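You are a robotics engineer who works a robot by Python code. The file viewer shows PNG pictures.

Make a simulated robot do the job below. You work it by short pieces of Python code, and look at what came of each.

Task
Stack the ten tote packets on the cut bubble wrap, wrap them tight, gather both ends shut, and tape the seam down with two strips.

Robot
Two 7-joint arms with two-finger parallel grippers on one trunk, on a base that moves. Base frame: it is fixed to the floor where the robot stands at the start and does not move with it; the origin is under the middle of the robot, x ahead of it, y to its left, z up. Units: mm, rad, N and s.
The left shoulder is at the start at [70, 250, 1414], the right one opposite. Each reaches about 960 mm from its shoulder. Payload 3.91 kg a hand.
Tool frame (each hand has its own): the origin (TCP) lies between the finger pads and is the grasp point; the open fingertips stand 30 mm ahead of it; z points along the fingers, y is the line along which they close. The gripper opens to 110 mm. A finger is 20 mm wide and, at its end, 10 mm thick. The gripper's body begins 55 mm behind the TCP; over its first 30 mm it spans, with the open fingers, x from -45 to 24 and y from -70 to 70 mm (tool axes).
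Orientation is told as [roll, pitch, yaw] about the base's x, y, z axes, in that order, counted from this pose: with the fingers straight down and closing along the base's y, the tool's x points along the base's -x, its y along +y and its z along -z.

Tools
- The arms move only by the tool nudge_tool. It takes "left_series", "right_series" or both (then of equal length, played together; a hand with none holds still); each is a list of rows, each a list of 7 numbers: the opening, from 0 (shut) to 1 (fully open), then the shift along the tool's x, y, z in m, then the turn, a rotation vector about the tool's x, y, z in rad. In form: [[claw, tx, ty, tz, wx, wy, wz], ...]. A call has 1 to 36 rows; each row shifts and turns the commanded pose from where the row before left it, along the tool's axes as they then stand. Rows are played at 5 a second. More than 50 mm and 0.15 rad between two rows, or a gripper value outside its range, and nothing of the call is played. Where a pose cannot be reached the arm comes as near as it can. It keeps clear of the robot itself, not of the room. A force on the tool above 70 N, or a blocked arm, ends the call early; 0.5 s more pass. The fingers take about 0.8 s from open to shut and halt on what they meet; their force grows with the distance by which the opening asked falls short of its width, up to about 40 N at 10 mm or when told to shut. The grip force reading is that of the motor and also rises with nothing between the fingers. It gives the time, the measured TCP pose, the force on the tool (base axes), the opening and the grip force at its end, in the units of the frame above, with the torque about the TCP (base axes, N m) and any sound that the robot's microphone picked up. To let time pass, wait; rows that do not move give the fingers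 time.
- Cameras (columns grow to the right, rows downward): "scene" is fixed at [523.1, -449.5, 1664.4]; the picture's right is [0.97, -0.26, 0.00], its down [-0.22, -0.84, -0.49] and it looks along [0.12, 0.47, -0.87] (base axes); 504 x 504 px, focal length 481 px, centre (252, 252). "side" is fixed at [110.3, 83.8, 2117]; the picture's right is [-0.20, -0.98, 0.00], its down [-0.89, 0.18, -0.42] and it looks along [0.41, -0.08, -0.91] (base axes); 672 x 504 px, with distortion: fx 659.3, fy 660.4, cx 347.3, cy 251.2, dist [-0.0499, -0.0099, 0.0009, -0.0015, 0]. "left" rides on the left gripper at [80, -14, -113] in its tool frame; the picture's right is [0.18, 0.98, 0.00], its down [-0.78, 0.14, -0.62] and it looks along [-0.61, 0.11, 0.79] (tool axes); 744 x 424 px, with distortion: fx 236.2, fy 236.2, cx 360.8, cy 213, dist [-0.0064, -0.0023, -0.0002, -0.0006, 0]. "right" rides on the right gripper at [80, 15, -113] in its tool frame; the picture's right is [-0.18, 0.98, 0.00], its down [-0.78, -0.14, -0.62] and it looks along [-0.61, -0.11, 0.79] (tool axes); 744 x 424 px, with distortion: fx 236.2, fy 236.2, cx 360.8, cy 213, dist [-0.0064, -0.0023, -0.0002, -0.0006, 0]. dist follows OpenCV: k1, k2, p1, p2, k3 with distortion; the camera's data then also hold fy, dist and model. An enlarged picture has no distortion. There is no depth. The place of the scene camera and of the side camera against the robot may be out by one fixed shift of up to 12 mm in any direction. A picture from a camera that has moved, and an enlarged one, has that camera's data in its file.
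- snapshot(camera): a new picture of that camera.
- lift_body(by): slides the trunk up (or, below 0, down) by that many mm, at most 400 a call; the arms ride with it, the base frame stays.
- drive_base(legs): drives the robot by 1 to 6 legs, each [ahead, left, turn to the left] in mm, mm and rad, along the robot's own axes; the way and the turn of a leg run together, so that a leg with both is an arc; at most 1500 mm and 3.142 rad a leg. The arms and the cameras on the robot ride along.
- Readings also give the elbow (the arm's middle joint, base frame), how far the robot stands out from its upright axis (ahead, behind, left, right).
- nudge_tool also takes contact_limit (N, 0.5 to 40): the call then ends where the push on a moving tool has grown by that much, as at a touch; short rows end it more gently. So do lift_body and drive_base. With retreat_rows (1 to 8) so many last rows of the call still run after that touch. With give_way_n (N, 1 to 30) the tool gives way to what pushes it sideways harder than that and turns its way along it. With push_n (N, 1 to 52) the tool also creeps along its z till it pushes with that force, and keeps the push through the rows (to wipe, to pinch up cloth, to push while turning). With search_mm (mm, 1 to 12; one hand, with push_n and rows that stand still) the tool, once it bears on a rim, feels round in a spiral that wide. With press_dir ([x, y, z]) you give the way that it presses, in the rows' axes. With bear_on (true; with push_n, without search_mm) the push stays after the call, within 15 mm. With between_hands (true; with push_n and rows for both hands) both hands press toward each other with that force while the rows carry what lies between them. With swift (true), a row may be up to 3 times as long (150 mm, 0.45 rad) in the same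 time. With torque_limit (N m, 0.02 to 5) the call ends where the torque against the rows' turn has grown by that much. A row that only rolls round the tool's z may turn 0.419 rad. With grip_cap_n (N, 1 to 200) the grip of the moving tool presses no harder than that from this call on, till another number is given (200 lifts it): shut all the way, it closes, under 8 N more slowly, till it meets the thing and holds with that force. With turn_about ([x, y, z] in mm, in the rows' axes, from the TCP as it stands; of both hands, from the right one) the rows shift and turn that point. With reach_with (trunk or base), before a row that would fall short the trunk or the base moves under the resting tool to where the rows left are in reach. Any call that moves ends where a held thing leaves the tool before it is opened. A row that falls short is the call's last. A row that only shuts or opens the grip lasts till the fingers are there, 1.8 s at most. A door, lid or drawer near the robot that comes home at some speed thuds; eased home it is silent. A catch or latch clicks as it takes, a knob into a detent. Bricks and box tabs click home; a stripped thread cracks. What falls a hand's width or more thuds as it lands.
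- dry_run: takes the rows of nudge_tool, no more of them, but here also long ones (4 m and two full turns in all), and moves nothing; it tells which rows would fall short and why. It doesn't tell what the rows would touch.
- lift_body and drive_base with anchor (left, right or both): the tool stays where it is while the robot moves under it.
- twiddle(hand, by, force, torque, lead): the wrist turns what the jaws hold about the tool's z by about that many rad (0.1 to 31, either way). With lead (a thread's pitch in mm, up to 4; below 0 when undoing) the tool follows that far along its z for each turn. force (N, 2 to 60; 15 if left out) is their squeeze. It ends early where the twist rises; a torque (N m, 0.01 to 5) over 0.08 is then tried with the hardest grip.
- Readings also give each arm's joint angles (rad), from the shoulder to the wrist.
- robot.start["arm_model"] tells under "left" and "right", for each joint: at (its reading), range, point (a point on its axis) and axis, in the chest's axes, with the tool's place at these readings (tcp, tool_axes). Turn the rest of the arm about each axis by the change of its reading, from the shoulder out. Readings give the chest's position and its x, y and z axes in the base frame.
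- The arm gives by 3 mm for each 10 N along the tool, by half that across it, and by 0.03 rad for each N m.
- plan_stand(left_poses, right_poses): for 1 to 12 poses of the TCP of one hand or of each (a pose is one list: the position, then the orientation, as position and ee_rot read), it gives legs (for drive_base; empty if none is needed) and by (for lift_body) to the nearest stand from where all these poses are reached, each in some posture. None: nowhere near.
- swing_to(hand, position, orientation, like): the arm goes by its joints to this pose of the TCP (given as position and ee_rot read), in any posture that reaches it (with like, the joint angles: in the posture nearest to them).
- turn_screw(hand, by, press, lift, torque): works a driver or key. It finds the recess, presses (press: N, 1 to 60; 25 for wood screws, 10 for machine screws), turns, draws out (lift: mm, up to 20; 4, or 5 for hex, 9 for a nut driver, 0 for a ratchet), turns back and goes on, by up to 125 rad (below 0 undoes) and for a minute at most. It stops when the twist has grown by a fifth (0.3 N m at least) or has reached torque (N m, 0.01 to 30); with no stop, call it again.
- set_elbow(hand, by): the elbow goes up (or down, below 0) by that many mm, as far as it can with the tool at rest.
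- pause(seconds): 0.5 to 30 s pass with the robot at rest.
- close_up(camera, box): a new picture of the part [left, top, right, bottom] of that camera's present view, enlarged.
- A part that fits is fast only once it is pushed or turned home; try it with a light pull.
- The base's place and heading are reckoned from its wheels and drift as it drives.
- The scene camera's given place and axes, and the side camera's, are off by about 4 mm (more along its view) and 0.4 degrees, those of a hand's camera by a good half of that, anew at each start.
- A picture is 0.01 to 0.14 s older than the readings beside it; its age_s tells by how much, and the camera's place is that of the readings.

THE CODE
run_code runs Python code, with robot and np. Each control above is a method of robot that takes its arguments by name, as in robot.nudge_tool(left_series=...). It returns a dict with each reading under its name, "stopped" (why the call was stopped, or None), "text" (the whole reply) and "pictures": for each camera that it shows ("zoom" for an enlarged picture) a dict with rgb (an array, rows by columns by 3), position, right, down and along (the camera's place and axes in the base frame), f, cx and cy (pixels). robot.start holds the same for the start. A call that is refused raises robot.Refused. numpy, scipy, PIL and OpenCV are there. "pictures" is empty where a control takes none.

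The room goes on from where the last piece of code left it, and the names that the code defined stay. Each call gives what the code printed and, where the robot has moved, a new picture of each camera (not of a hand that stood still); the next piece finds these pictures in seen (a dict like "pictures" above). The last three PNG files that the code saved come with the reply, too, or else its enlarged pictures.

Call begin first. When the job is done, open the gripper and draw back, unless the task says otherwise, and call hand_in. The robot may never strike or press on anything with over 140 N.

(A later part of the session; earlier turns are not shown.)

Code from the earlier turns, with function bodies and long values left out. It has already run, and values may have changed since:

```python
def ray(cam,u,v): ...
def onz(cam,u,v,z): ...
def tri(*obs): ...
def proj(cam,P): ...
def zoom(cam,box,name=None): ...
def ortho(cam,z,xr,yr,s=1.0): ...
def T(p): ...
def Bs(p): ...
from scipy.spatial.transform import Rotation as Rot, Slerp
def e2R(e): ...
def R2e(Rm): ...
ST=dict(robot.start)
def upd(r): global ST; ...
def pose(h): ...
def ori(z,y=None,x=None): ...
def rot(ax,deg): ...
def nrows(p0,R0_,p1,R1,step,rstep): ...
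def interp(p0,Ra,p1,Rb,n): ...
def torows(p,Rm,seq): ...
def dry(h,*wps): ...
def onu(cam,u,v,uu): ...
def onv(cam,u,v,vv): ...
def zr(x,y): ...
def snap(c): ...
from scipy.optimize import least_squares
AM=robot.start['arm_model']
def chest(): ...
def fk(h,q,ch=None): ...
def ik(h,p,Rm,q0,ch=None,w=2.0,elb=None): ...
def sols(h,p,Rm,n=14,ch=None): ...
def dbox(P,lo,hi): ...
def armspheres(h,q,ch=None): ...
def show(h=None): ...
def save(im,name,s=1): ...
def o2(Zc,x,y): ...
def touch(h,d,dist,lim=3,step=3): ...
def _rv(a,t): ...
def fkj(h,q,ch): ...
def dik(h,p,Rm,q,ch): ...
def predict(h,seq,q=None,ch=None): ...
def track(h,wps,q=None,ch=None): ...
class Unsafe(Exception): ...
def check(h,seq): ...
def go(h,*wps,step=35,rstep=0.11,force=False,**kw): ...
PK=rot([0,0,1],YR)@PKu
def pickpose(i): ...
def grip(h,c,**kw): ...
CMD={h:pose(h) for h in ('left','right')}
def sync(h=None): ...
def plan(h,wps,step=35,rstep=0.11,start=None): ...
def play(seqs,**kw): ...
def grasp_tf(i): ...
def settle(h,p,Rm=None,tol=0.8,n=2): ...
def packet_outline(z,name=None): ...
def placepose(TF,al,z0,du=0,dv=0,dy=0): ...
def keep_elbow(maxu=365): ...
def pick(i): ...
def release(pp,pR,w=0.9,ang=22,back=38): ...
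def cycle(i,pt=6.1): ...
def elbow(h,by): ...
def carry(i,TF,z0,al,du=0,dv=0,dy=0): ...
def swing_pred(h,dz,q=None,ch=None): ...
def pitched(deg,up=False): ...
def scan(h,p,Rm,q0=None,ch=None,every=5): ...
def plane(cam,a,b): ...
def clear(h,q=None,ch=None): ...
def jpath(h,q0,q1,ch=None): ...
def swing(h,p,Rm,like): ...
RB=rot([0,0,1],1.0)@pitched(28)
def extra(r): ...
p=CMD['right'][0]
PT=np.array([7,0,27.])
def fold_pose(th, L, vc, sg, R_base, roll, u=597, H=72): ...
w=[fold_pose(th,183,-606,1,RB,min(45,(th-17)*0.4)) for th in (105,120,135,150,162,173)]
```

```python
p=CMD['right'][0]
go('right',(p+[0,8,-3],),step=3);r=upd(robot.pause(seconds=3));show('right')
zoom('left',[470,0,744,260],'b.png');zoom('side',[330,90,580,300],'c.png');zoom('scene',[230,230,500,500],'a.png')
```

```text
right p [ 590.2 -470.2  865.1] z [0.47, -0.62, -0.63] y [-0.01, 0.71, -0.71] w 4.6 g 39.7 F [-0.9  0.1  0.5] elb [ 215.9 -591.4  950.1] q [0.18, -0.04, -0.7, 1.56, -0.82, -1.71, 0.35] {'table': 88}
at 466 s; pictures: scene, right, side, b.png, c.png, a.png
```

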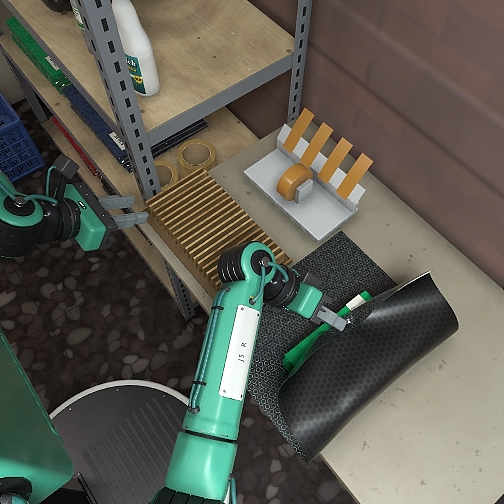

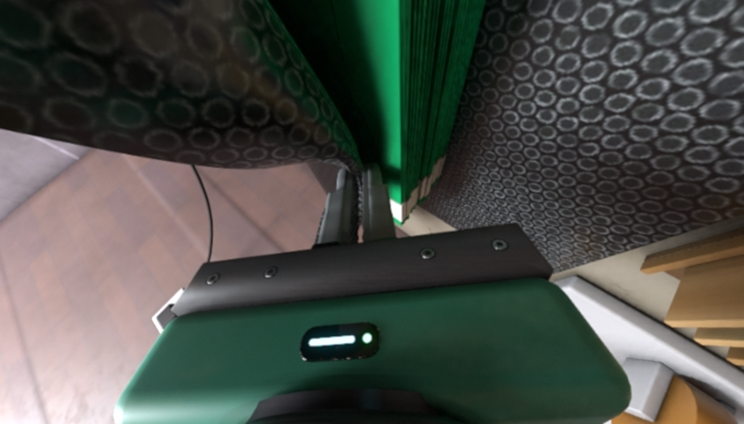

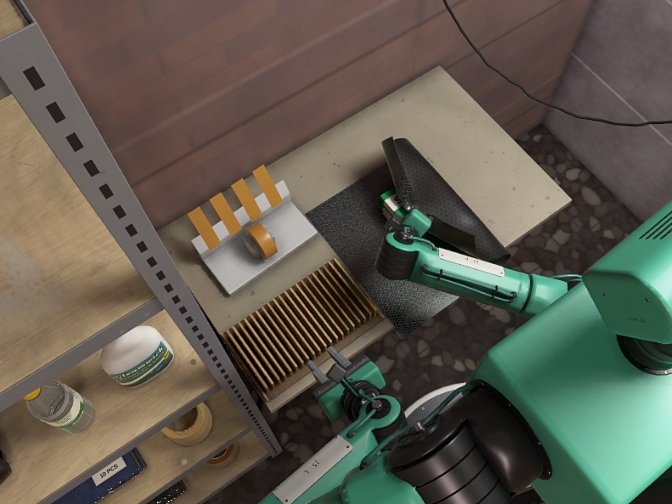

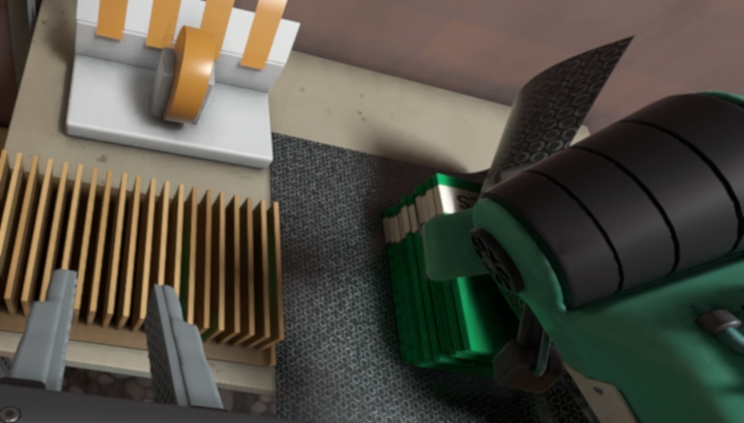

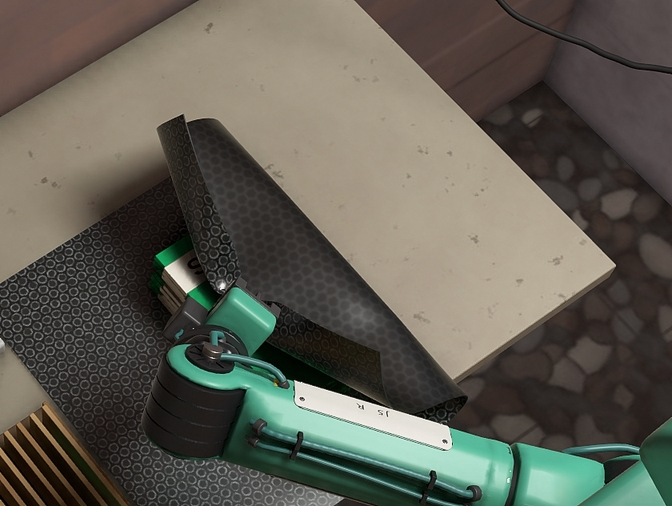

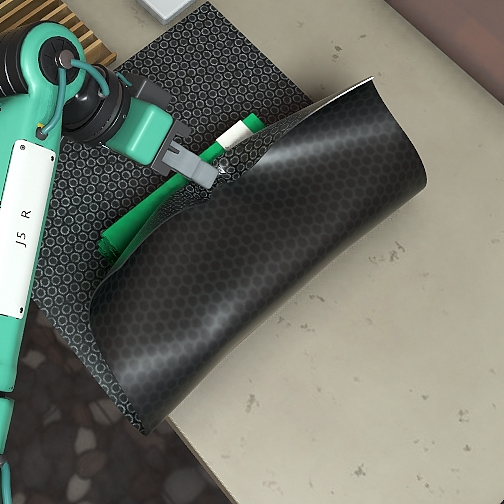

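```python
p,Rm=CMD['right']
go('right',(p-Rm[:,1]*10,None,0.22,6),force=True);r=upd(robot.pause(seconds=2));show('right')
zoom('left',[470,0,744,260],'b.png');zoom('side',[330,90,580,300],'c.png');zoom('scene',[230,230,500,500],'a.png')
```

```text
right p [ 591.1 -476.6  871.8] z [0.47, -0.62, -0.63] y [-0.01, 0.7, -0.71] w 24.5 g 0.1 F [ 0.2 -0.5  0.1] elb [ 218.4 -595.3  947.8] q [0.18, -0.03, -0.69, 1.59, -0.81, -1.72, 0.32] {'table': 96}
at 470 s; pictures: scene, right, side, b.png, c.png, a.png
```

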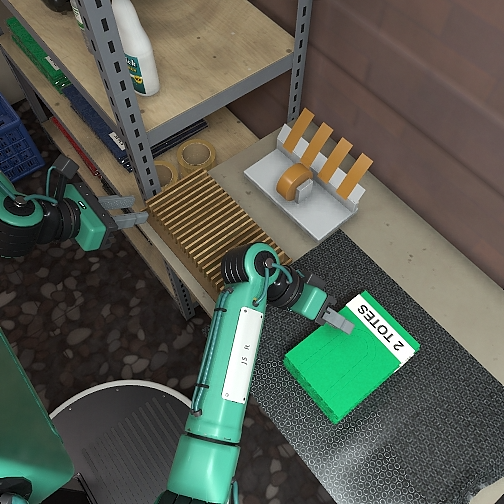

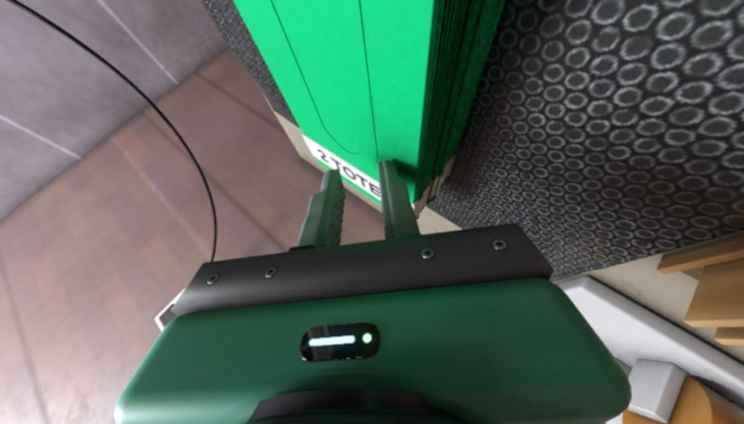

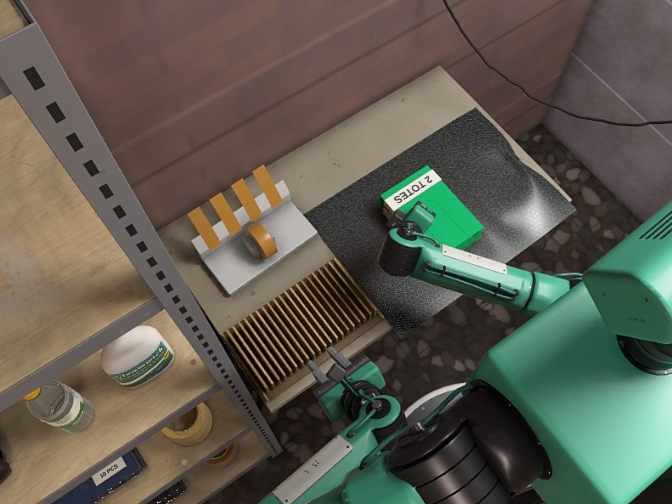

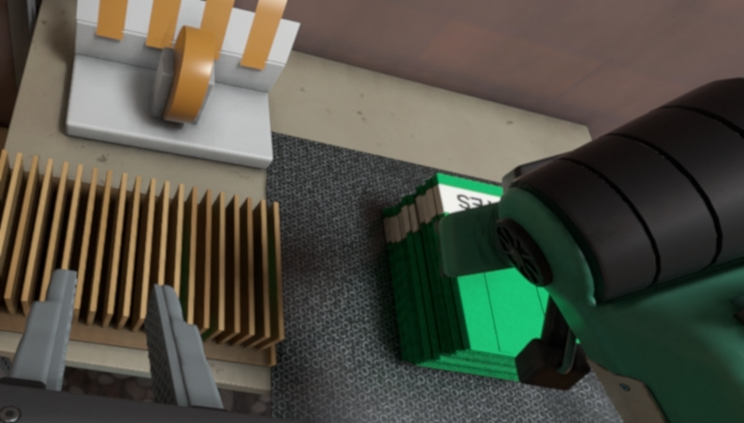

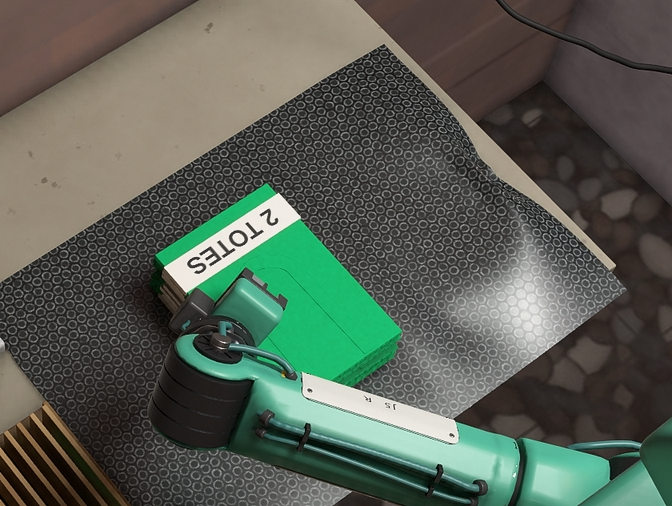

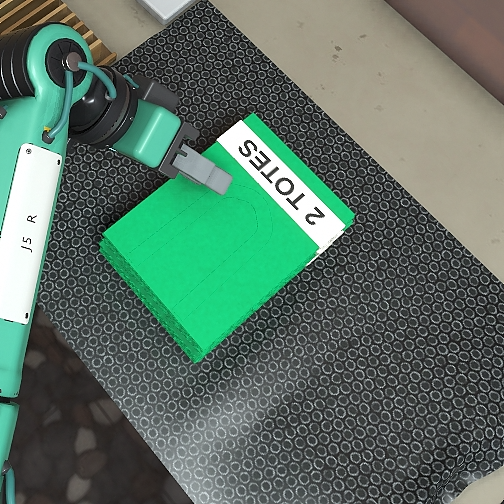

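```python
go('right',([590,-480,920],None,0.3),([560,-620,930],rot([1,0,0],-15)@RB),([520,-770,860],rot([0,0,1],-10)@pitched(45)));show('right')
Za=zoom('right',[180,0,480,200]);save(Za,'a.png',2)
go('right',([560,-740,850],rot([1,0,0],-25)@pitched(35)));show('right')
Zb=zoom('right',[180,0,480,200]);save(Zb,'b.png',2)
```

```text
right p [ 519.3 -773.2  860.7] z [0.7, -0.12, -0.71] y [0.17, 0.99, -0.0] w 32.6 g 0.1 F [-0.7 -0.1  0. ] elb [  17.4 -721.6  971.4] q [-0.35, 0.26, 0.19, 2.01, 0.21, -0.91, 0.14] {'cable': 109, 'table': 118}
right p [ 560.9 -742.   849. ] z [0.57, -0.35, -0.75] y [-0.0, 0.91, -0.42] w 32.6 g 0.1 F [-1.1 -0.  -0.2] elb [  83.4 -709.3  954.2] q [-0.18, 0.23, -0.03, 1.92, -0.23, -1.15, 0.03] {'table': 97}
at 474 s; pictures: scene, right, side, a.png, b.png
```

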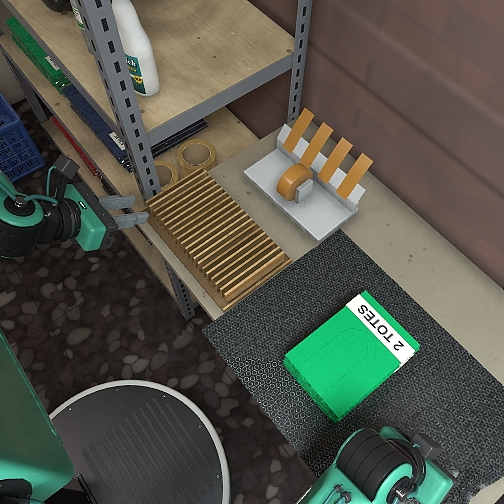

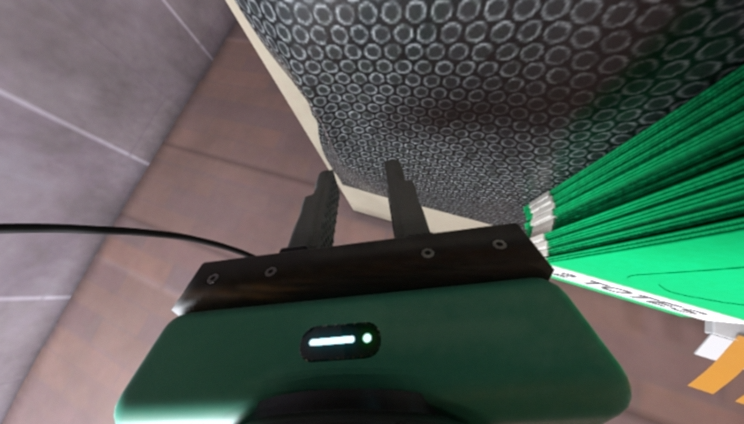

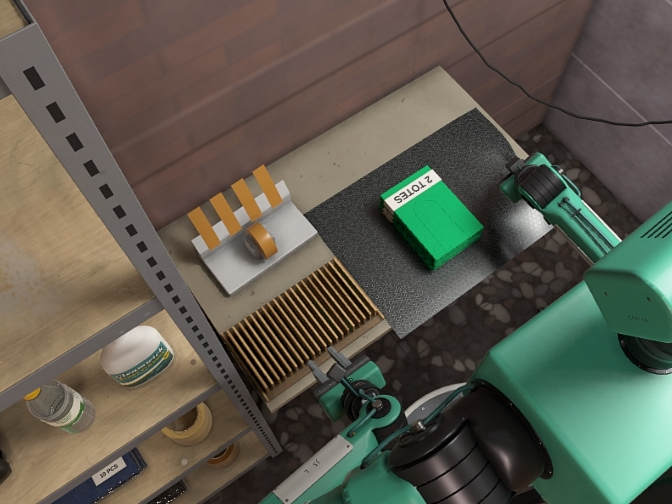

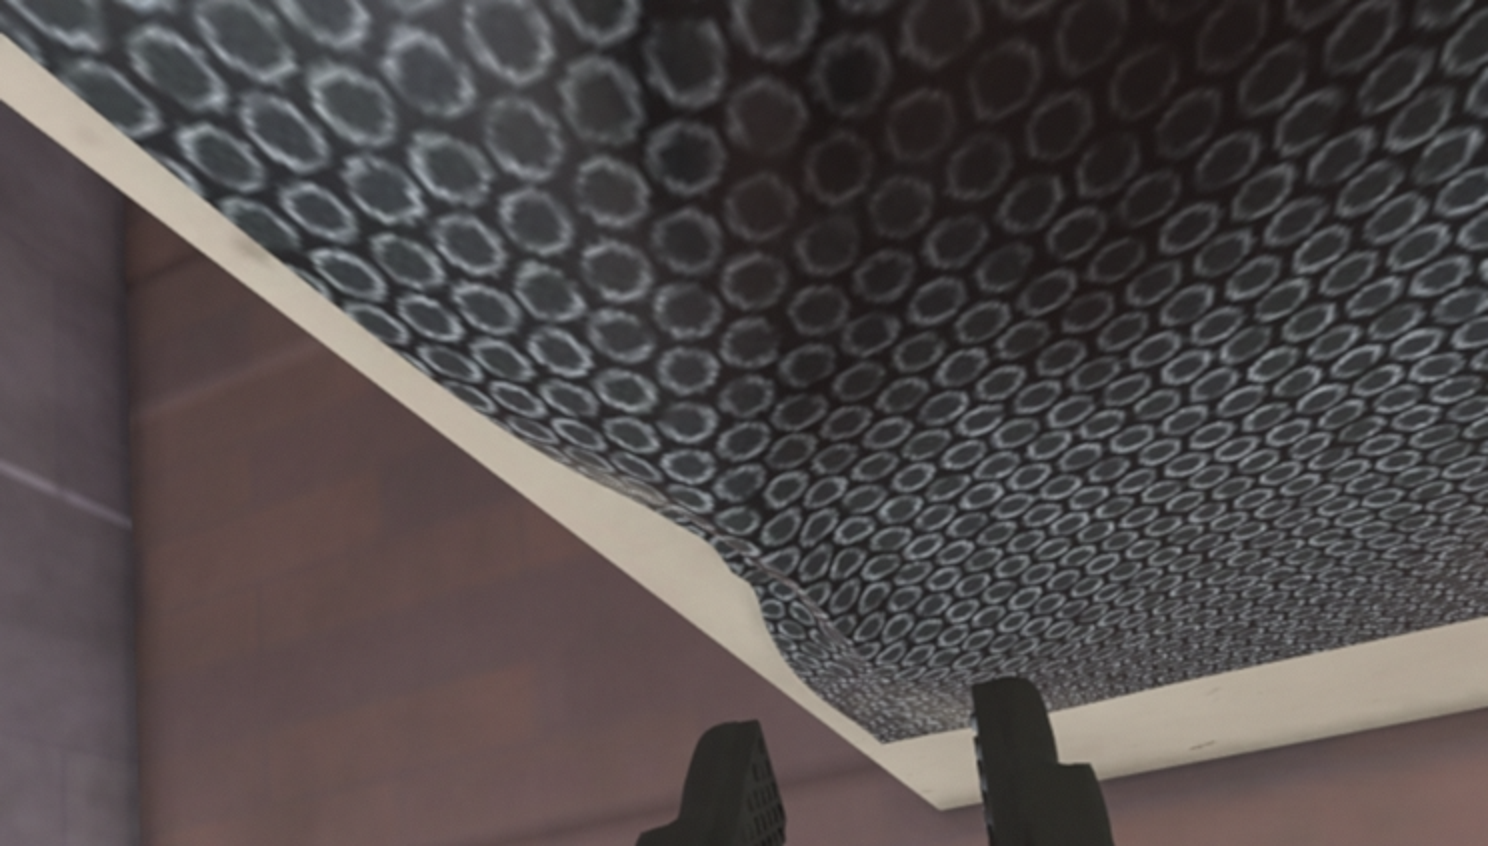

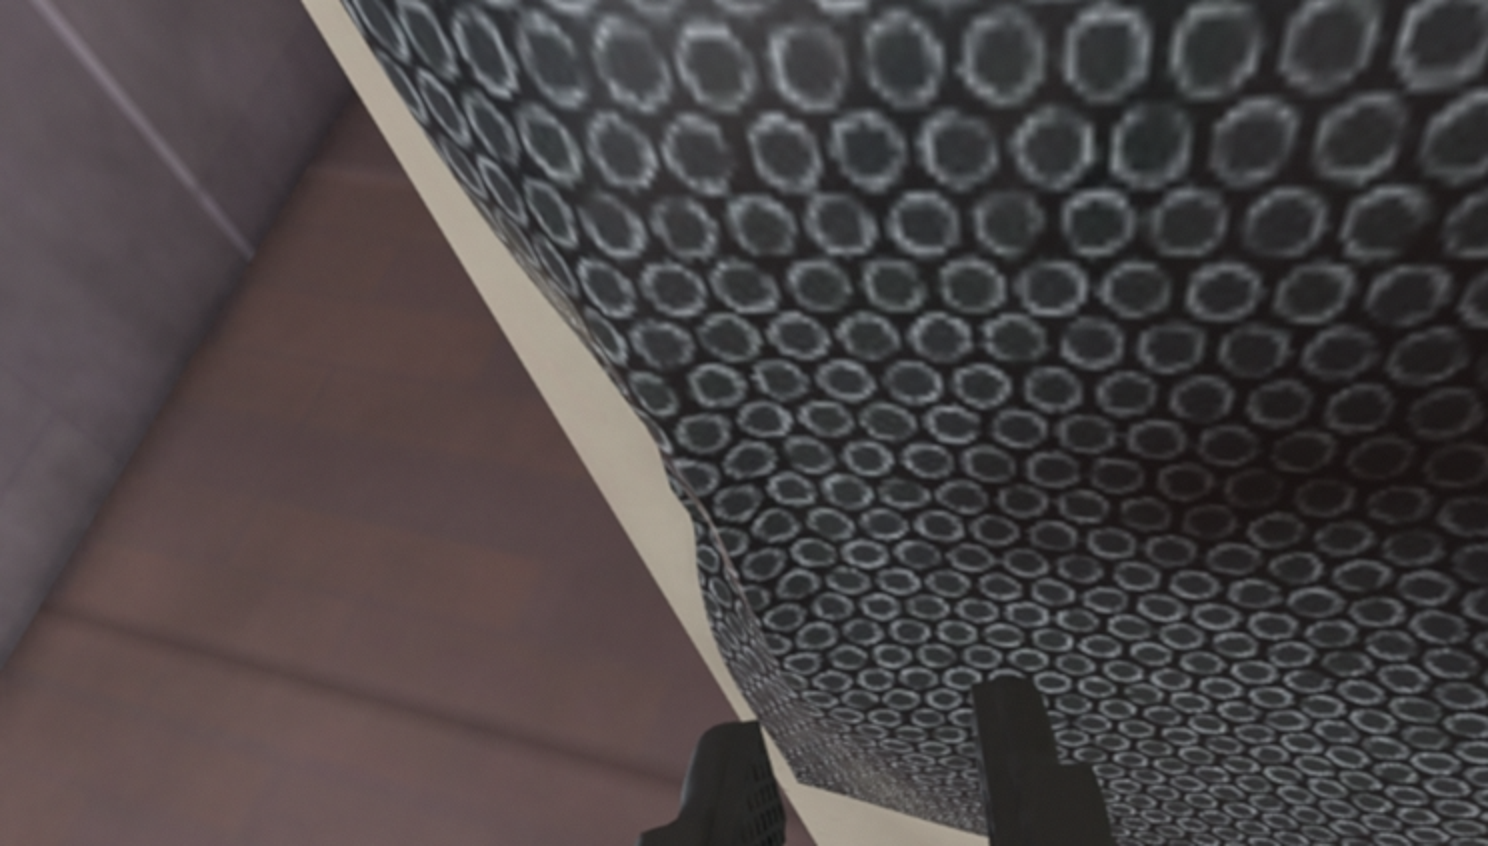

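```python
def lean(deg,sg,cam_up=True):
    # fingers point down and toward -sg*v ; sg=+1 hand stands on the left
    a=np.radians(deg);z=np.array([0,-sg*np.sin(a),-np.cos(a)]);x=np.array([0,-sg*np.cos(a),np.sin(a)])
    return ori(z,x=x if cam_up else -x)
go('right',([540,-640,960],pitched(15)),([500,-590,1020],pitched(5),0.0));show('right')
Rp=snap('right');save(Rp,'a.png',2)
print('L');q=track('left',[([480,-260,950],rot([0,0,1],-35)@PK),([590,-340,880],lean(45,1)),([590,-325,790],)])
for cu in (True,False):
    print('R',cu);track('right',[([590,-520,950],lean(-3,-1,cu)),([595,-445,900],lean(0,-1,cu)),([595,-445,801],),([595,-520,801],)])
```

```text
right p [ 502.3 -591.5 1019.2] z [0.09, 0.0, -1.0] y [-0.0, 1.0, 0.0] w 0.2 g 31.2 F [-0.1 -0.3  0.5] elb [ 271.2 -844.8 1044.9] q [0.39, 0.64, -0.56, 2.23, 0.79, -2.01, 0.89] {'lamp': 65, 'cable': 90}
L
   [ 480. -260.  950.] err 0.0 [0.64, 0.91, -1.55, 2.28, -0.24, -0.9, -1.89] elb [ 291.5  185.1 1130.7] wr [ 350.6 -173.6 1059.1] {}
   [ 590. -340.  880.] err 0.1 [1.54, 0.33, -2.51, 1.59, 0.59, 0.23, -2.43] elb [ 516.2   -1.4 1314.7] wr [ 590.1 -205.7 1014.4] {'shelf': -68}
   [ 590. -325.  790.] err 0.0 [1.34, 0.3, -2.49, 1.37, 0.56, 0.3, -2.49] elb [ 505.4  -10.4 1236.9] wr [ 590.1 -190.7  924.4] {'shelf': -55, 'table': 45}
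R True
   [ 590. -520.  950.] err 0.3 [0.52, 0.37, -0.7, 1.8, 0.6, -1.98, 2.34] elb [ 333.5 -749.9 1021.3] wr [ 590.1 -510.2 1139.7] {'lamp': 58, 'cable': 78}
   [ 595. -445.  900.] err 0.0 [0.51, 0.23, -0.77, 1.64, 0.53, -1.85, 2.37] elb [ 336.6 -697.  1005.9] wr [ 595.1 -445.1 1090. ] {}
   [ 595. -445.  801.] err 0.0 [0.45, 0.22, -0.82, 1.44, 0.47, -1.61, 2.32] elb [ 316.5 -689.4  992.8] wr [ 595.1 -445.1  991. ] {'table': 90}
   [ 595. -520.  801.] err 0.0 [0.42, 0.35, -0.76, 1.51, 0.53, -1.6, 2.24] elb [ 298.9 -742.6  999.1] wr [ 595.1 -520.1  991. ] {'table': 89}
R False
   [ 590. -520.  950.] err 0.2 [0.77, 0.55, -1.05, 1.8, 0.9, -1.77, -0.57] elb [ 380.7 -812.6 1095.3] wr [ 590.1 -510.1 1139.8] {'lamp': 59, 'cable': 67}
   [ 595. -445.  900.] err 0.0 [0.74, 0.39, -1.11, 1.64, 0.82, -1.67, -0.54] elb [ 391.1 -753.6 1067.8] wr [ 595.1 -445.  1090. ] {'cable': 100}
   [ 595. -445.  801.] err 0.0 [0.66, 0.35, -1.17, 1.44, 0.74, -1.47, -0.62] elb [ 372.  -736.2 1043.2] wr [ 595.1 -445.   991. ] {'table': 90}
   [ 595. -520.  801.] err 0.0 [0.64, 0.5, -1.13, 1.51, 0.78, -1.43, -0.69] elb [ 352.  -792.1 1055.6] wr [ 595.1 -520.   991. ] {'table': 89, 'cable': 102}
at 477 s; pictures: scene, right, side, a.png
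```

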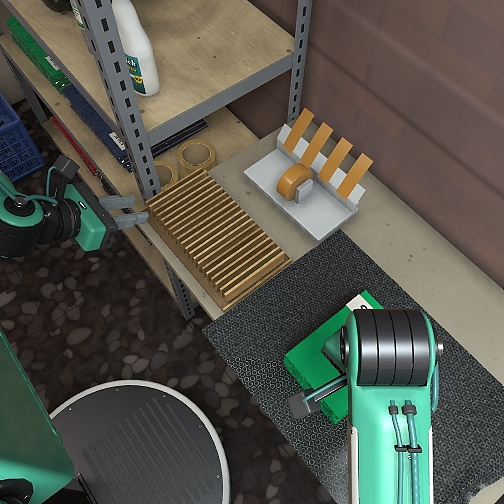

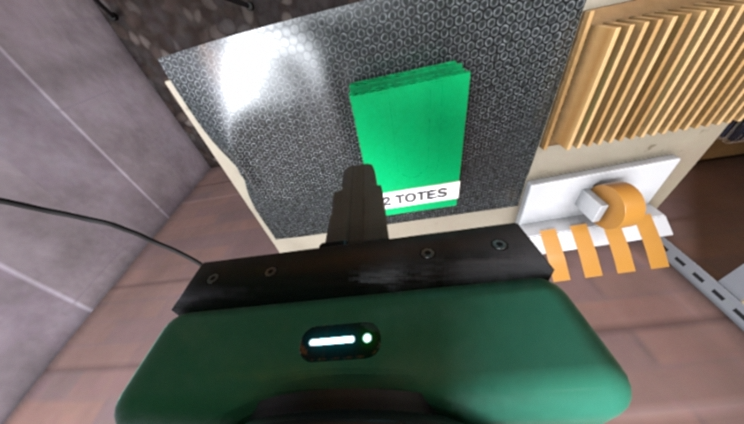

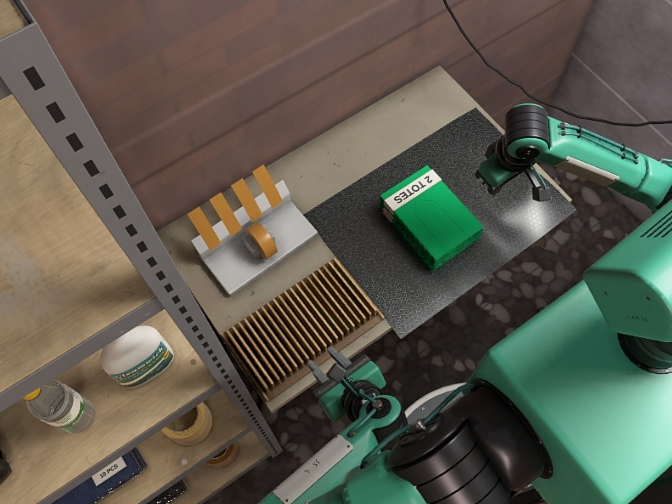

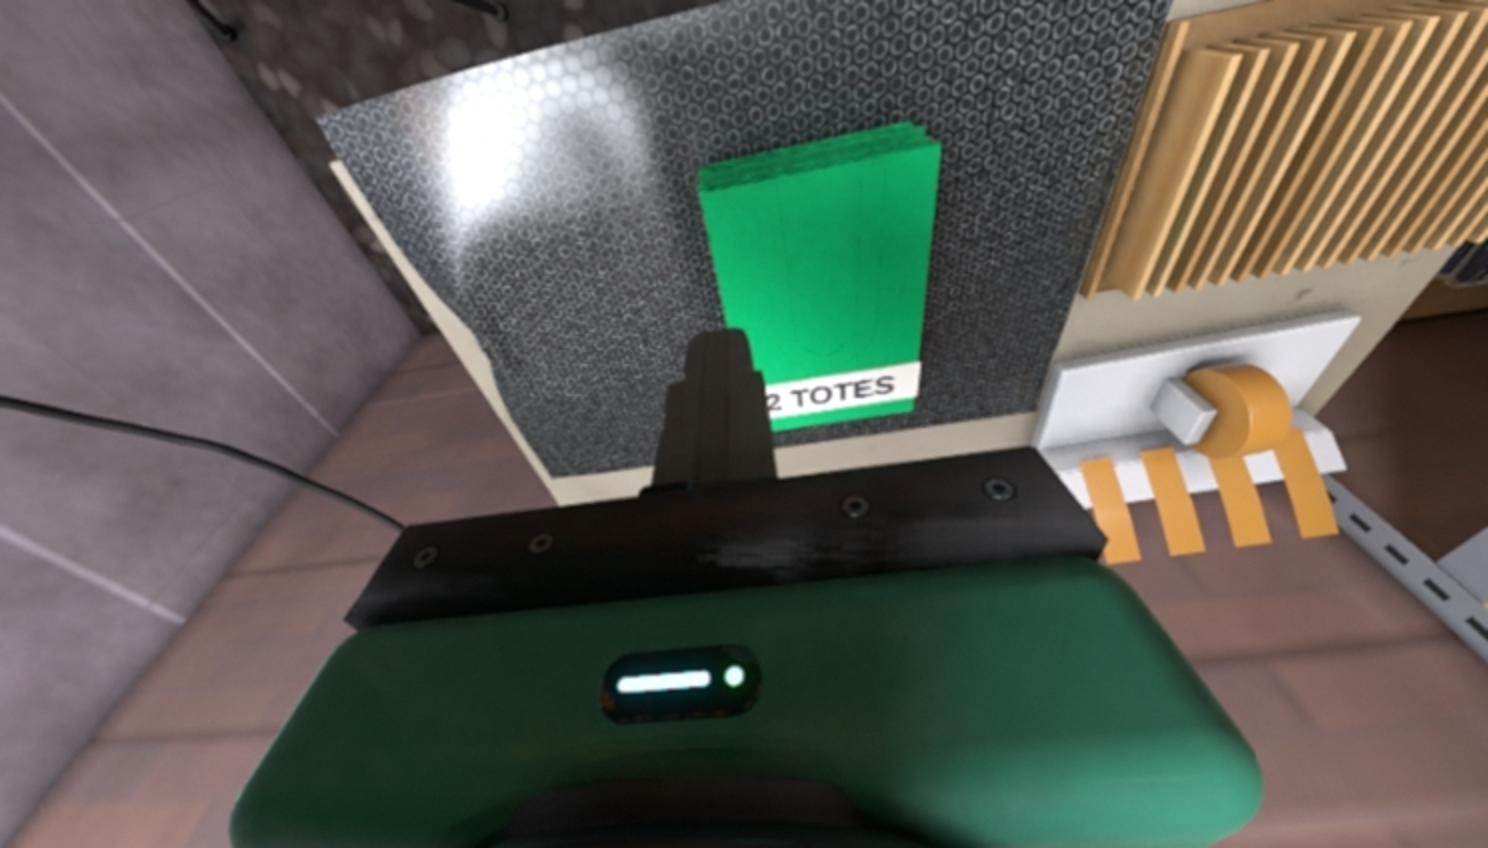

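```python
for n,px,z in [('NL',(940,144),833),('FL',(913,410),833),('NR',(703,194),833),('bNL',(912,124),767),('sFL',(1037,411),762),('sL',(1168,2),762),('sNR',(316,121),762),('sFR',(552,477),762)]: print(n,T(onz(*o2(Rp,*px),z)))
def gos(h,*wps,zmax=1000,chunk=4,step=35,rstep=0.11):
    s=plan(h,wps,step,rstep)
    for i in range(0,len(s),chunk):
        e=T(ST[h+'_elbow'])
        if e[2]>zmax+20: elbow(h,zmax-e[2])
        check(h,s[i:i+chunk]);r=play({h:s[i:i+chunk]})
        if r['stopped']: raise Exception('stopped')
    e=T(ST[h+'_elbow'])
    if e[2]>zmax+20: elbow(h,zmax-e[2])
gos('left',([450,-280,930],PK),zmax=1000);show('left')
gos('left',([520,-310,900],ori([0.35,-0.35,-0.87],x=[0.5,-0.6,0.5]),0.0),([585,-325,850],lean(45,1)),zmax=990);show('left')
```

```text
NL [ 494.3 -466.9  833. ]
FL [ 690.  -463.4  833. ]
NR [ 496.3 -599.2  833. ]
bNL [ 497.7 -461.3  767. ]
sFL [ 783.9 -307.8  762. ]
sL [ 461.1 -316.3  762. ]
sNR [ 427.  -841.8  762. ]
sFR [ 783.5 -836.5  762. ]
left p [ 447.8 -278.9  930.6] z [0.82, 0.02, -0.58] y [0.02, -1.0, -0.0] w 32.5 g 0.1 F [ 0.3 -0.1 -0.5] elb [ -42.3 -132.5  984.2] q [-0.5, -0.02, -0.52, 2.23, -0.7, -0.92, -2.61] {}
Traceback (most recent call last):
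  File "code69", line 13, in <module>
    gos('left',([520,-310,900],ori([0.35,-0.35,-0.87],x=[0.5,-0.6,0.5]),0.0),([585,-325,850],lean(45,1)),zmax=990);show('left')
    ~~~^^^^^^^^^^^^^^^^^^^^^^^^^^^^^^^^^^^^^^^^^^^^^^^^^^^^^^^^^^^^^^^^^^^^^^^^^^^^^^^^^^^^^^^^^^^^^^^^^^^^^^^^^^^
  File "code69", line 8, in gos
    check(h,s[i:i+chunk]);r=play({h:s[i:i+chunk]})
    ~~~~~^^^^^^^^^^^^^^^^
  File "code31", line 44, in check
    if bad or em>4: raise Unsafe(f'{h} {bad} err {em:.1f} q {np.round(q,2).tolist()}')
                    ^^^^^^^^^^^^^^^^^^^^^^^^^^^^^^^^^^^^^^^^^^^^^^^^^^^^^^^^^^^^^^^^^^
Unsafe: left {'shelf': -59} err 62.8 q [1.39, 0.48, -2.32, 1.68, 1.02, -0.03, -2.97]
at 488 s; pictures: scene, left, side
```

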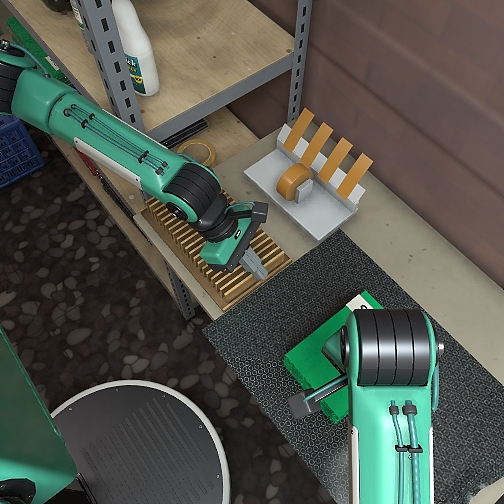

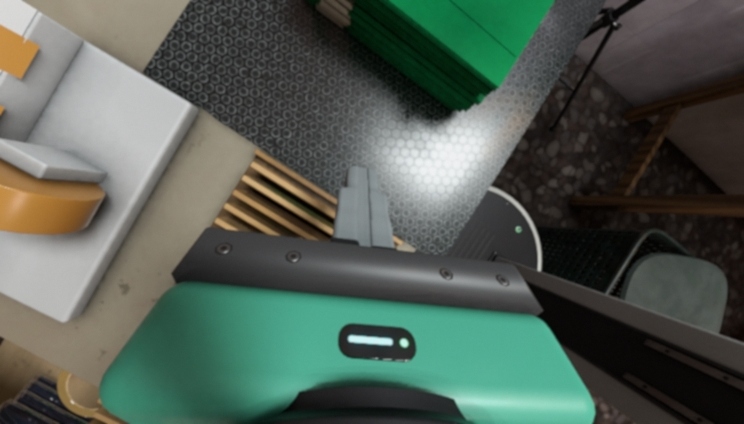

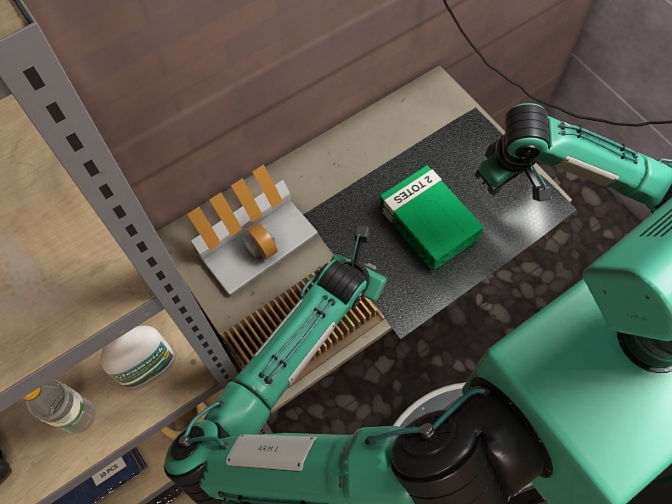

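```python
show('left')
def ikelb(h,p,Rm,elb,seeds=None,ch=None):
    out=[];rg=np.array(AM[h]['range']);ch=ch or chest()
    for q5,q6,q7 in seeds or [(0.5,-1,0),(-2,1,0),(0.5,1,-1.5),(2,1,1.5),(-1,-1,1.5),(-1,-1,-1.5),(2,-1,0),(-2,1,2)]:
        q=np.array([0.2,0.3,-0.8,1.6,q5,q6,q7])
        def f(q):
            a,b,pts,_=fkj(h,q,ch);return np.concatenate([a-p,300*Rot.from_matrix(b@Rm.T).as_rotvec(),0.02*(pts[3]-elb)])
        s=least_squares(f,q,bounds=(rg[:,0]+0.03,rg[:,1]-0.03),max_nfev=50)
        if np.linalg.norm(s.fun[:6])<1.5 and not any(np.abs(s.x-o).max()<0.3 for o in out):
            out.append(s.x);print('    ',np.round(s.x,2).tolist(),'elb',fkj(h,s.x,ch)[2][3],clear(h,s.x,ch))
    return out
O1=ori([0.82,-0.57,0],x=[0,0,1]);O2=ori([0.6,-0.72,-0.35],x=[0,0,1])
for n,p,Rm in [('pin',[595,-320,790],lean(45,1)),('entry',[412,-330,748],O1),('slide',[570,-345,840],O2),('sweep',[595,-430,870],lean(65,1)),('hold',[595,-535,865],lean(35,1))]:
    print(n);ikelb('left',np.array(p,float),Rm,np.array([200,30,980.]))
```

```text
left p [ 544.4 -317.   881.9] z [0.25, -0.52, -0.82] y [-0.9, -0.43, 0.0] w 0.1 g 30.8 F [ 0.4 -0.2 -1. ] elb [ 354.3  121.3 1103.1] q [0.74, 0.68, -1.4, 1.9, 0.77, -0.82, -3.01] {'shelf': 35}
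pin
     [0.32, 0.29, -0.62, 1.36, 1.16, -1.14, 1.88] elb [271.4 -13.4 978.4] {'shelf': 73, 'table': 45}
     [0.32, 0.29, -0.62, 1.36, -1.98, 1.15, -1.26] elb [271.4 -13.4 978.4] {'shelf': 73, 'table': 45}
entry
     [-0.41, 0.11, -0.43, 1.41, 2.83, -0.59, 0.19] elb [ -7.2 -81.2 967.8] {'table': 42}
     [0.17, 0.5, -1.52, 1.41, -1.88, -0.96, -0.75] elb [197.8  57.  985.5] {'table': 42}
     [-0.41, 0.12, -0.44, 1.41, -0.28, 0.59, -2.97] elb [ -5.8 -78.  967.6] {'table': 42}
     [0.17, 0.5, -1.52, 1.41, 1.26, 0.96, 2.39] elb [197.8  57.  985.5] {'table': 42}
slide
     [0.11, 0.45, -0.81, 1.67, 0.8, -0.24, 2.71] elb [191.4  41.3 977.1] {'table': 61}
     [0.11, 0.45, -0.81, 1.67, -2.34, 0.24, -0.43] elb [191.4  41.3 977.1] {'table': 61}
     [0.23, 0.53, -0.99, 1.67, 0.32, -0.16, -2.97] elb [226.4  68.  997.4] {'shelf': 119, 'table': 61}
     [0.34, 0.58, -1.15, 1.67, 2.83, 0.16, 0.91] elb [ 257.3   84.4 1016.9] {'shelf': 103, 'table': 61}
sweep
     [0.38, 0.22, -0.73, 1.38, 1.47, -0.98, 1.84] elb [294.5 -43.  980.5] {'shelf': 106, 'table': 97}
     [0.38, 0.22, -0.73, 1.38, -1.67, 0.98, -1.3] elb [294.5 -43.  980.5] {'shelf': 106, 'table': 97}
     [1.19, 0.36, -2.09, 1.38, -2.83, -0.37, 0.77] elb [ 484.8    4.5 1187.7] {'shelf': -53, 'table': 97}
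hold
     [0.54, -0.04, -0.89, 1.29, 0.8, -1.2, 2.38] elb [ 350.2 -148.3 1003.6] {}
     [0.54, -0.04, -0.89, 1.29, -2.34, 1.21, -0.76] elb [ 350.1 -148.3 1003.6] {}
     [0.79, 0.09, -1.3, 1.29, 1.09, -0.96, 2.58] elb [ 422.4 -100.2 1061.5] {'shelf': 65}
at 488 s; pictures: none, as the robot has not moved
```

```python
go('left',([520,-320,930],),force=False);show('left')
pt=np.array([575,-350,930.]);Rt=lean(60,1)
o=ikelb('left',pt,Rt,np.array([230,30,985.]),seeds=[(-1.9,1,-1)])
jpath('left',ST['left_joint angles'],o[0])
```

```text
left p [ 521.  -319.   929.9] z [0.25, -0.52, -0.82] y [-0.9, -0.43, 0.0] w 0.1 g 30.8 F [ 0.1 -0.   0.3] elb [ 383.7  135.  1153.5] q [0.92, 0.73, -1.56, 2.06, 0.74, -0.84, -2.8] {'shelf': 26}
     [0.3, 0.36, -0.58, 1.68, -1.77, 1.16, -1.11] elb [263.8  11.5 984.3] {'shelf': 70}
  jpath {'shelf': 26} tcp range [ 518.6 -421.4  930. ] [ 609.1 -320.3 1112.7]
at 489 s; pictures: scene, left, side
```

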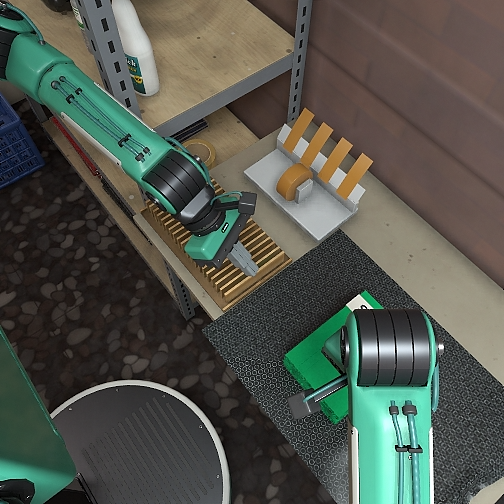

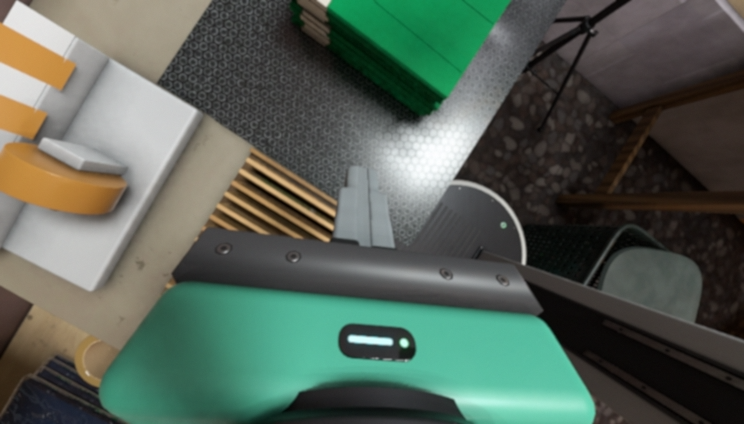

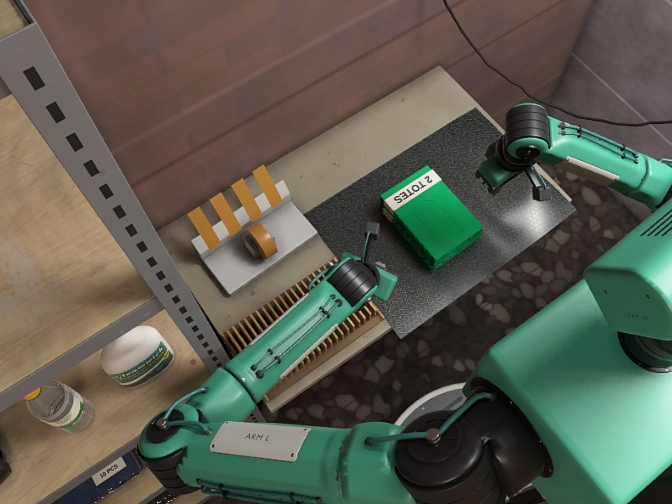

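```python
swing('left',pt,Rt,o[0]);show('left')
gos('left',([593,-340,815],lean(32,1),0.6),zmax=990,chunk=8);show('left')
touch('left',[0,0,-1],35,4,2.5)
go('left',(CMD['left'][0]+[0,0,-2],),force=True);show('left')
RV=rot([0,0,1],1.2)@lean(0,-1,False)
w=[([580,-540,950],RV,0.9),([593,-460,900],)]
gos('right',*w,zmax=1000);show('right')
```

```text
left p [ 574.8 -351.2  929.2] z [-0.0, -0.87, -0.5] y [-1.0, 0.0, 0.0] w 0.1 g 31.5 F [-0.2 -0.  -0.1] elb [267.6  21.6 991. ] q [0.32, 0.39, -0.62, 1.68, -1.75, 1.13, -1.09] {'shelf': 67}
left p [ 592.  -340.7  817.6] z [0.01, -0.53, -0.85] y [-1.0, -0.0, -0.01] w 66.0 g 0.1 F [ 1.1  0.3 -0.6] elb [ 309.9    1.9 1000.9] q [0.44, 0.34, -0.84, 1.49, -2.17, 1.19, -0.92] {'shelf': 76, 'table': 88}
MSG ["stopped in row 12 (left hand): the force on the tool changed by as much as was asked; the commanded pose now lies on the row's line, as far along as the tool got"]
left p [ 592.7 -338.5  792.9] z [0.01, -0.53, -0.85] y [-1.0, -0.0, -0.01] w 66.0 g 0.0 F [1.1 1.2 5. ] elb [300.9  -3.3 995.9] q [0.42, 0.33, -0.84, 1.44, -2.17, 1.15, -0.96] {'shelf': 79, 'table': 64}
right p [ 594.  -458.7  899.7] z [-0.0, -0.0, -1.0] y [-1.0, -0.02, 0.0] w 98.8 g 0.1 F [ 0.6 -1.  -0.8] elb [ 325.9 -701.  1000.2] q [0.48, 0.25, -0.73, 1.68, 0.51, -1.86, -0.82] {}
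at 509 s; pictures: scene, right, left, side
```

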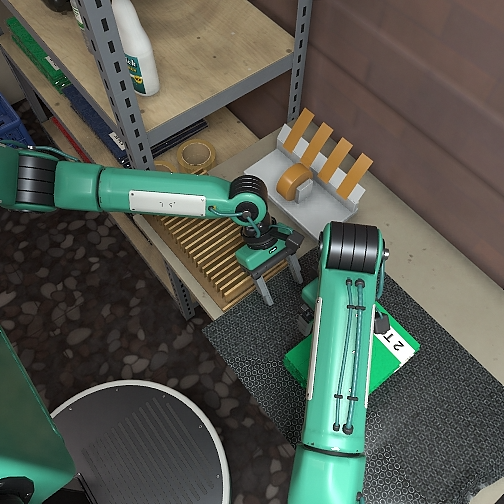

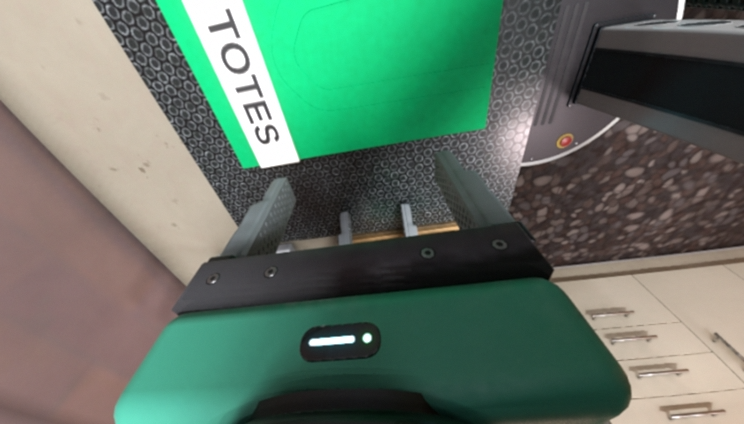

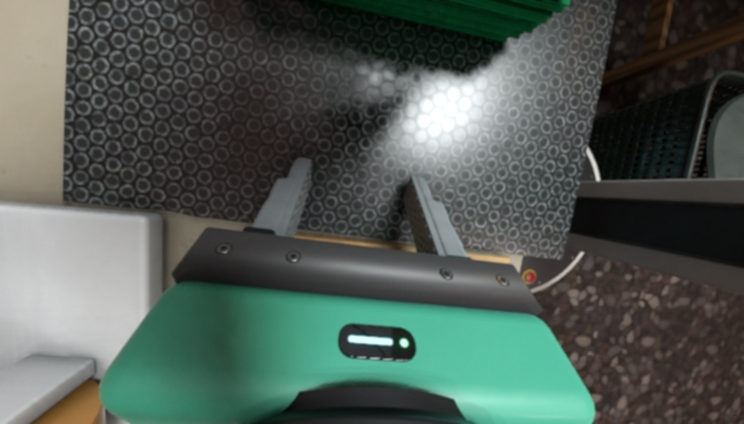

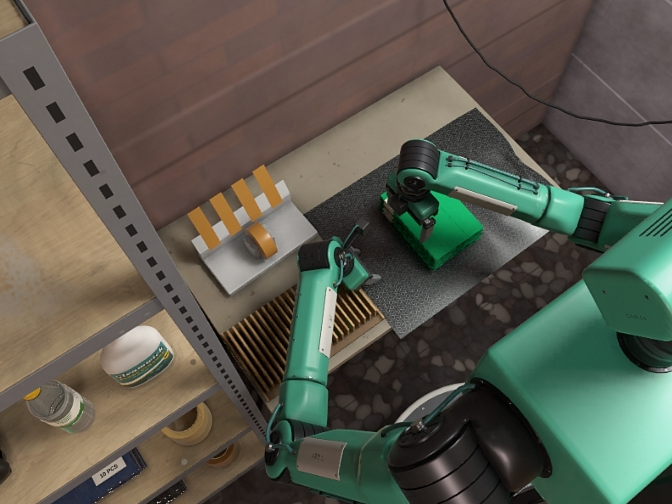

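```python
Lp=seen['left'];Rp=seen['right']
print('sheet FL',T(onz(Lp,63,201,762)),'far',T(onz(Lp,68,5,762)),'NL',T(onz(Lp,563,259,762)),'near',T(onz(Lp,614,5,762)))
print('stack top FL',T(onz(Rp,242,167,833)),'NL',T(onz(Rp,486,128,833)),'sheet far',T(onz(Rp,98,5,762)),'near',T(onz(Rp,562,5,762)))
go('right',([594,-443,880],),([594,-443,801],),step=20);settle('right',[594,-443,798]);show('right')
p=CMD['right'][0]
go('right',(p+[0,-40,0],),step=5);show('right')
zoom('left',[160,0,640,200],'a.png')
```

```text
sheet FL [ 784.6 -310.8  762. ] far [ 787.5 -432.4  762. ] NL [ 418.6 -317.9  762. ] near [ 424.3 -513.6  762. ]
stack top FL [ 690.9 -467.4  833. ] NL [ 496.7 -468.5  833. ] sheet far [ 784.2 -591.3  762. ] near [ 418.2 -531.6  762. ]
right p [ 593.9 -441.3  800.2] z [0.0, 0.0, -1.0] y [-1.0, -0.02, -0.0] w 98.8 g 0.1 F [1.1 0.6 0. ] elb [ 311.9 -684.   988.6] q [0.44, 0.2, -0.8, 1.45, 0.44, -1.63, -0.85] {'table': 91}
right p [ 594.4 -480.   799.5] z [-0.0, 0.0, -1.0] y [-1.0, -0.02, 0.0] w 98.8 g 0.1 F [ 0.5  0.9 -0.1] elb [ 301.8 -711.7  991.5] q [0.42, 0.27, -0.77, 1.49, 0.48, -1.62, -0.89] {'table': 89}
at 515 s; pictures: scene, right, side, a.png
```

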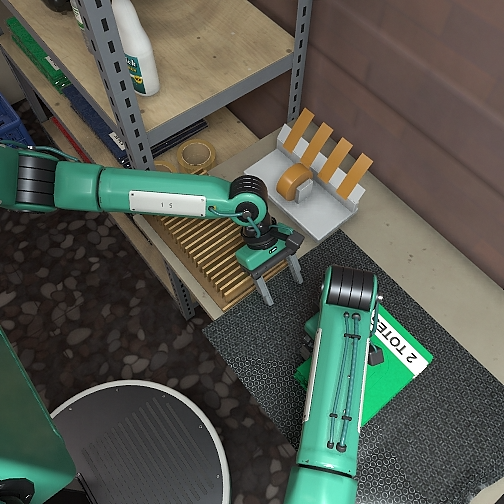

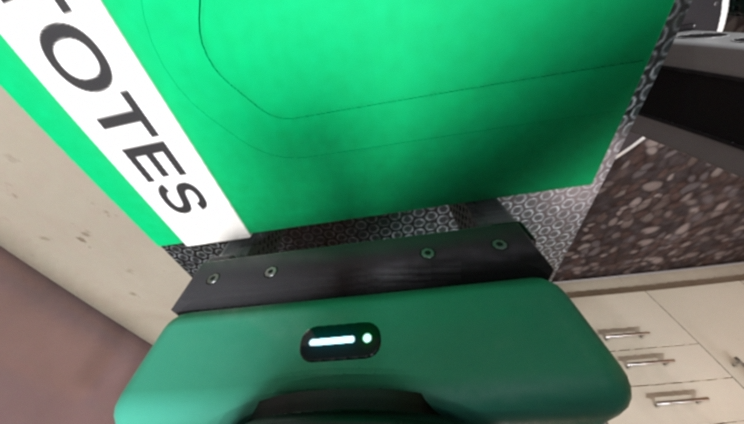

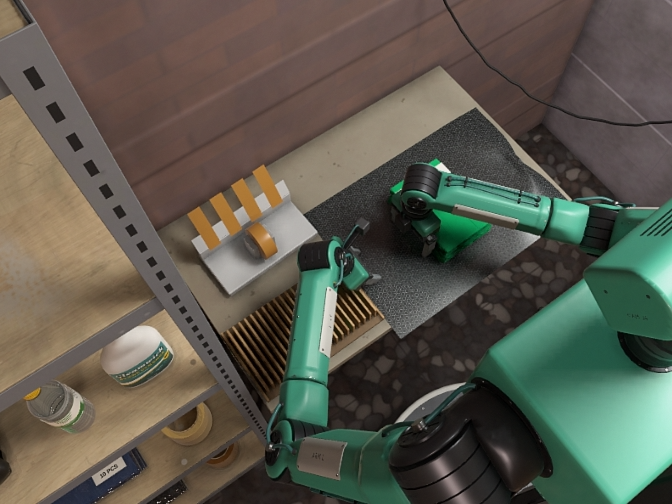

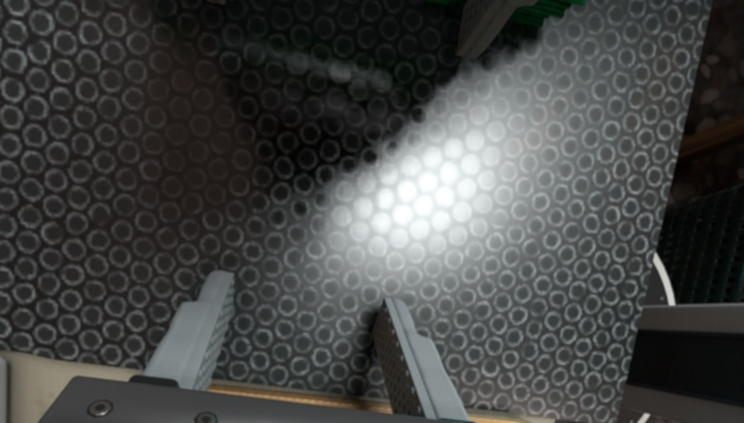

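```python
p=CMD['right'][0]
go('right',(p+[10,-39,-1],),step=5);show('right')
p=CMD['right'][0]
go('right',(p+[0,15,2],),(p+[0,15,100],),step=25)
go('left',(CMD['left'][0]+[0,0,25],),step=12)
gos('right',([560,-640,980],pitched(20),0.0),([520,-660,1010],pitched(15)),zmax=985);show('right')
go('left',([560,-340,880],lean(65,1),0.0));show('left')
Rp=snap('right');save(Rp,'a.png',2);Lp=snap('left');save(Lp,'b.png',2)
```

```text
right p [ 604.2 -519.9  799. ] z [-0.0, 0.0, -1.0] y [-1.0, -0.02, 0.0] w 98.8 g 0.1 F [ 0.   0.3 -0.6] elb [ 301.8 -735.1  998.3] q [0.42, 0.33, -0.74, 1.49, 0.52, -1.6, -0.94] {'table': 88}
right p [ 518.9 -660.3 1010.4] z [0.26, 0.0, -0.96] y [0.0, 1.0, 0.0] w 0.0 g 29.7 F [-0.4 -0.7 -0.1] elb [ 189.4 -771.7  972.9] q [0.1, 0.4, -0.1, 2.26, 0.42, -2.0, 0.36] {}
left p [ 560.5 -336.8  880.8] z [0.01, -0.91, -0.42] y [-1.0, -0.01, 0.0] w 0.0 g 31.1 F [ 0.4 -0.1 -0.1] elb [235.1  23.4 980.8] q [0.24, 0.39, -0.6, 1.59, -1.62, 1.07, -1.31] {'shelf': 68, 'table': 111}
at 528 s; pictures: scene, right, left, side, a.png, b.png
```

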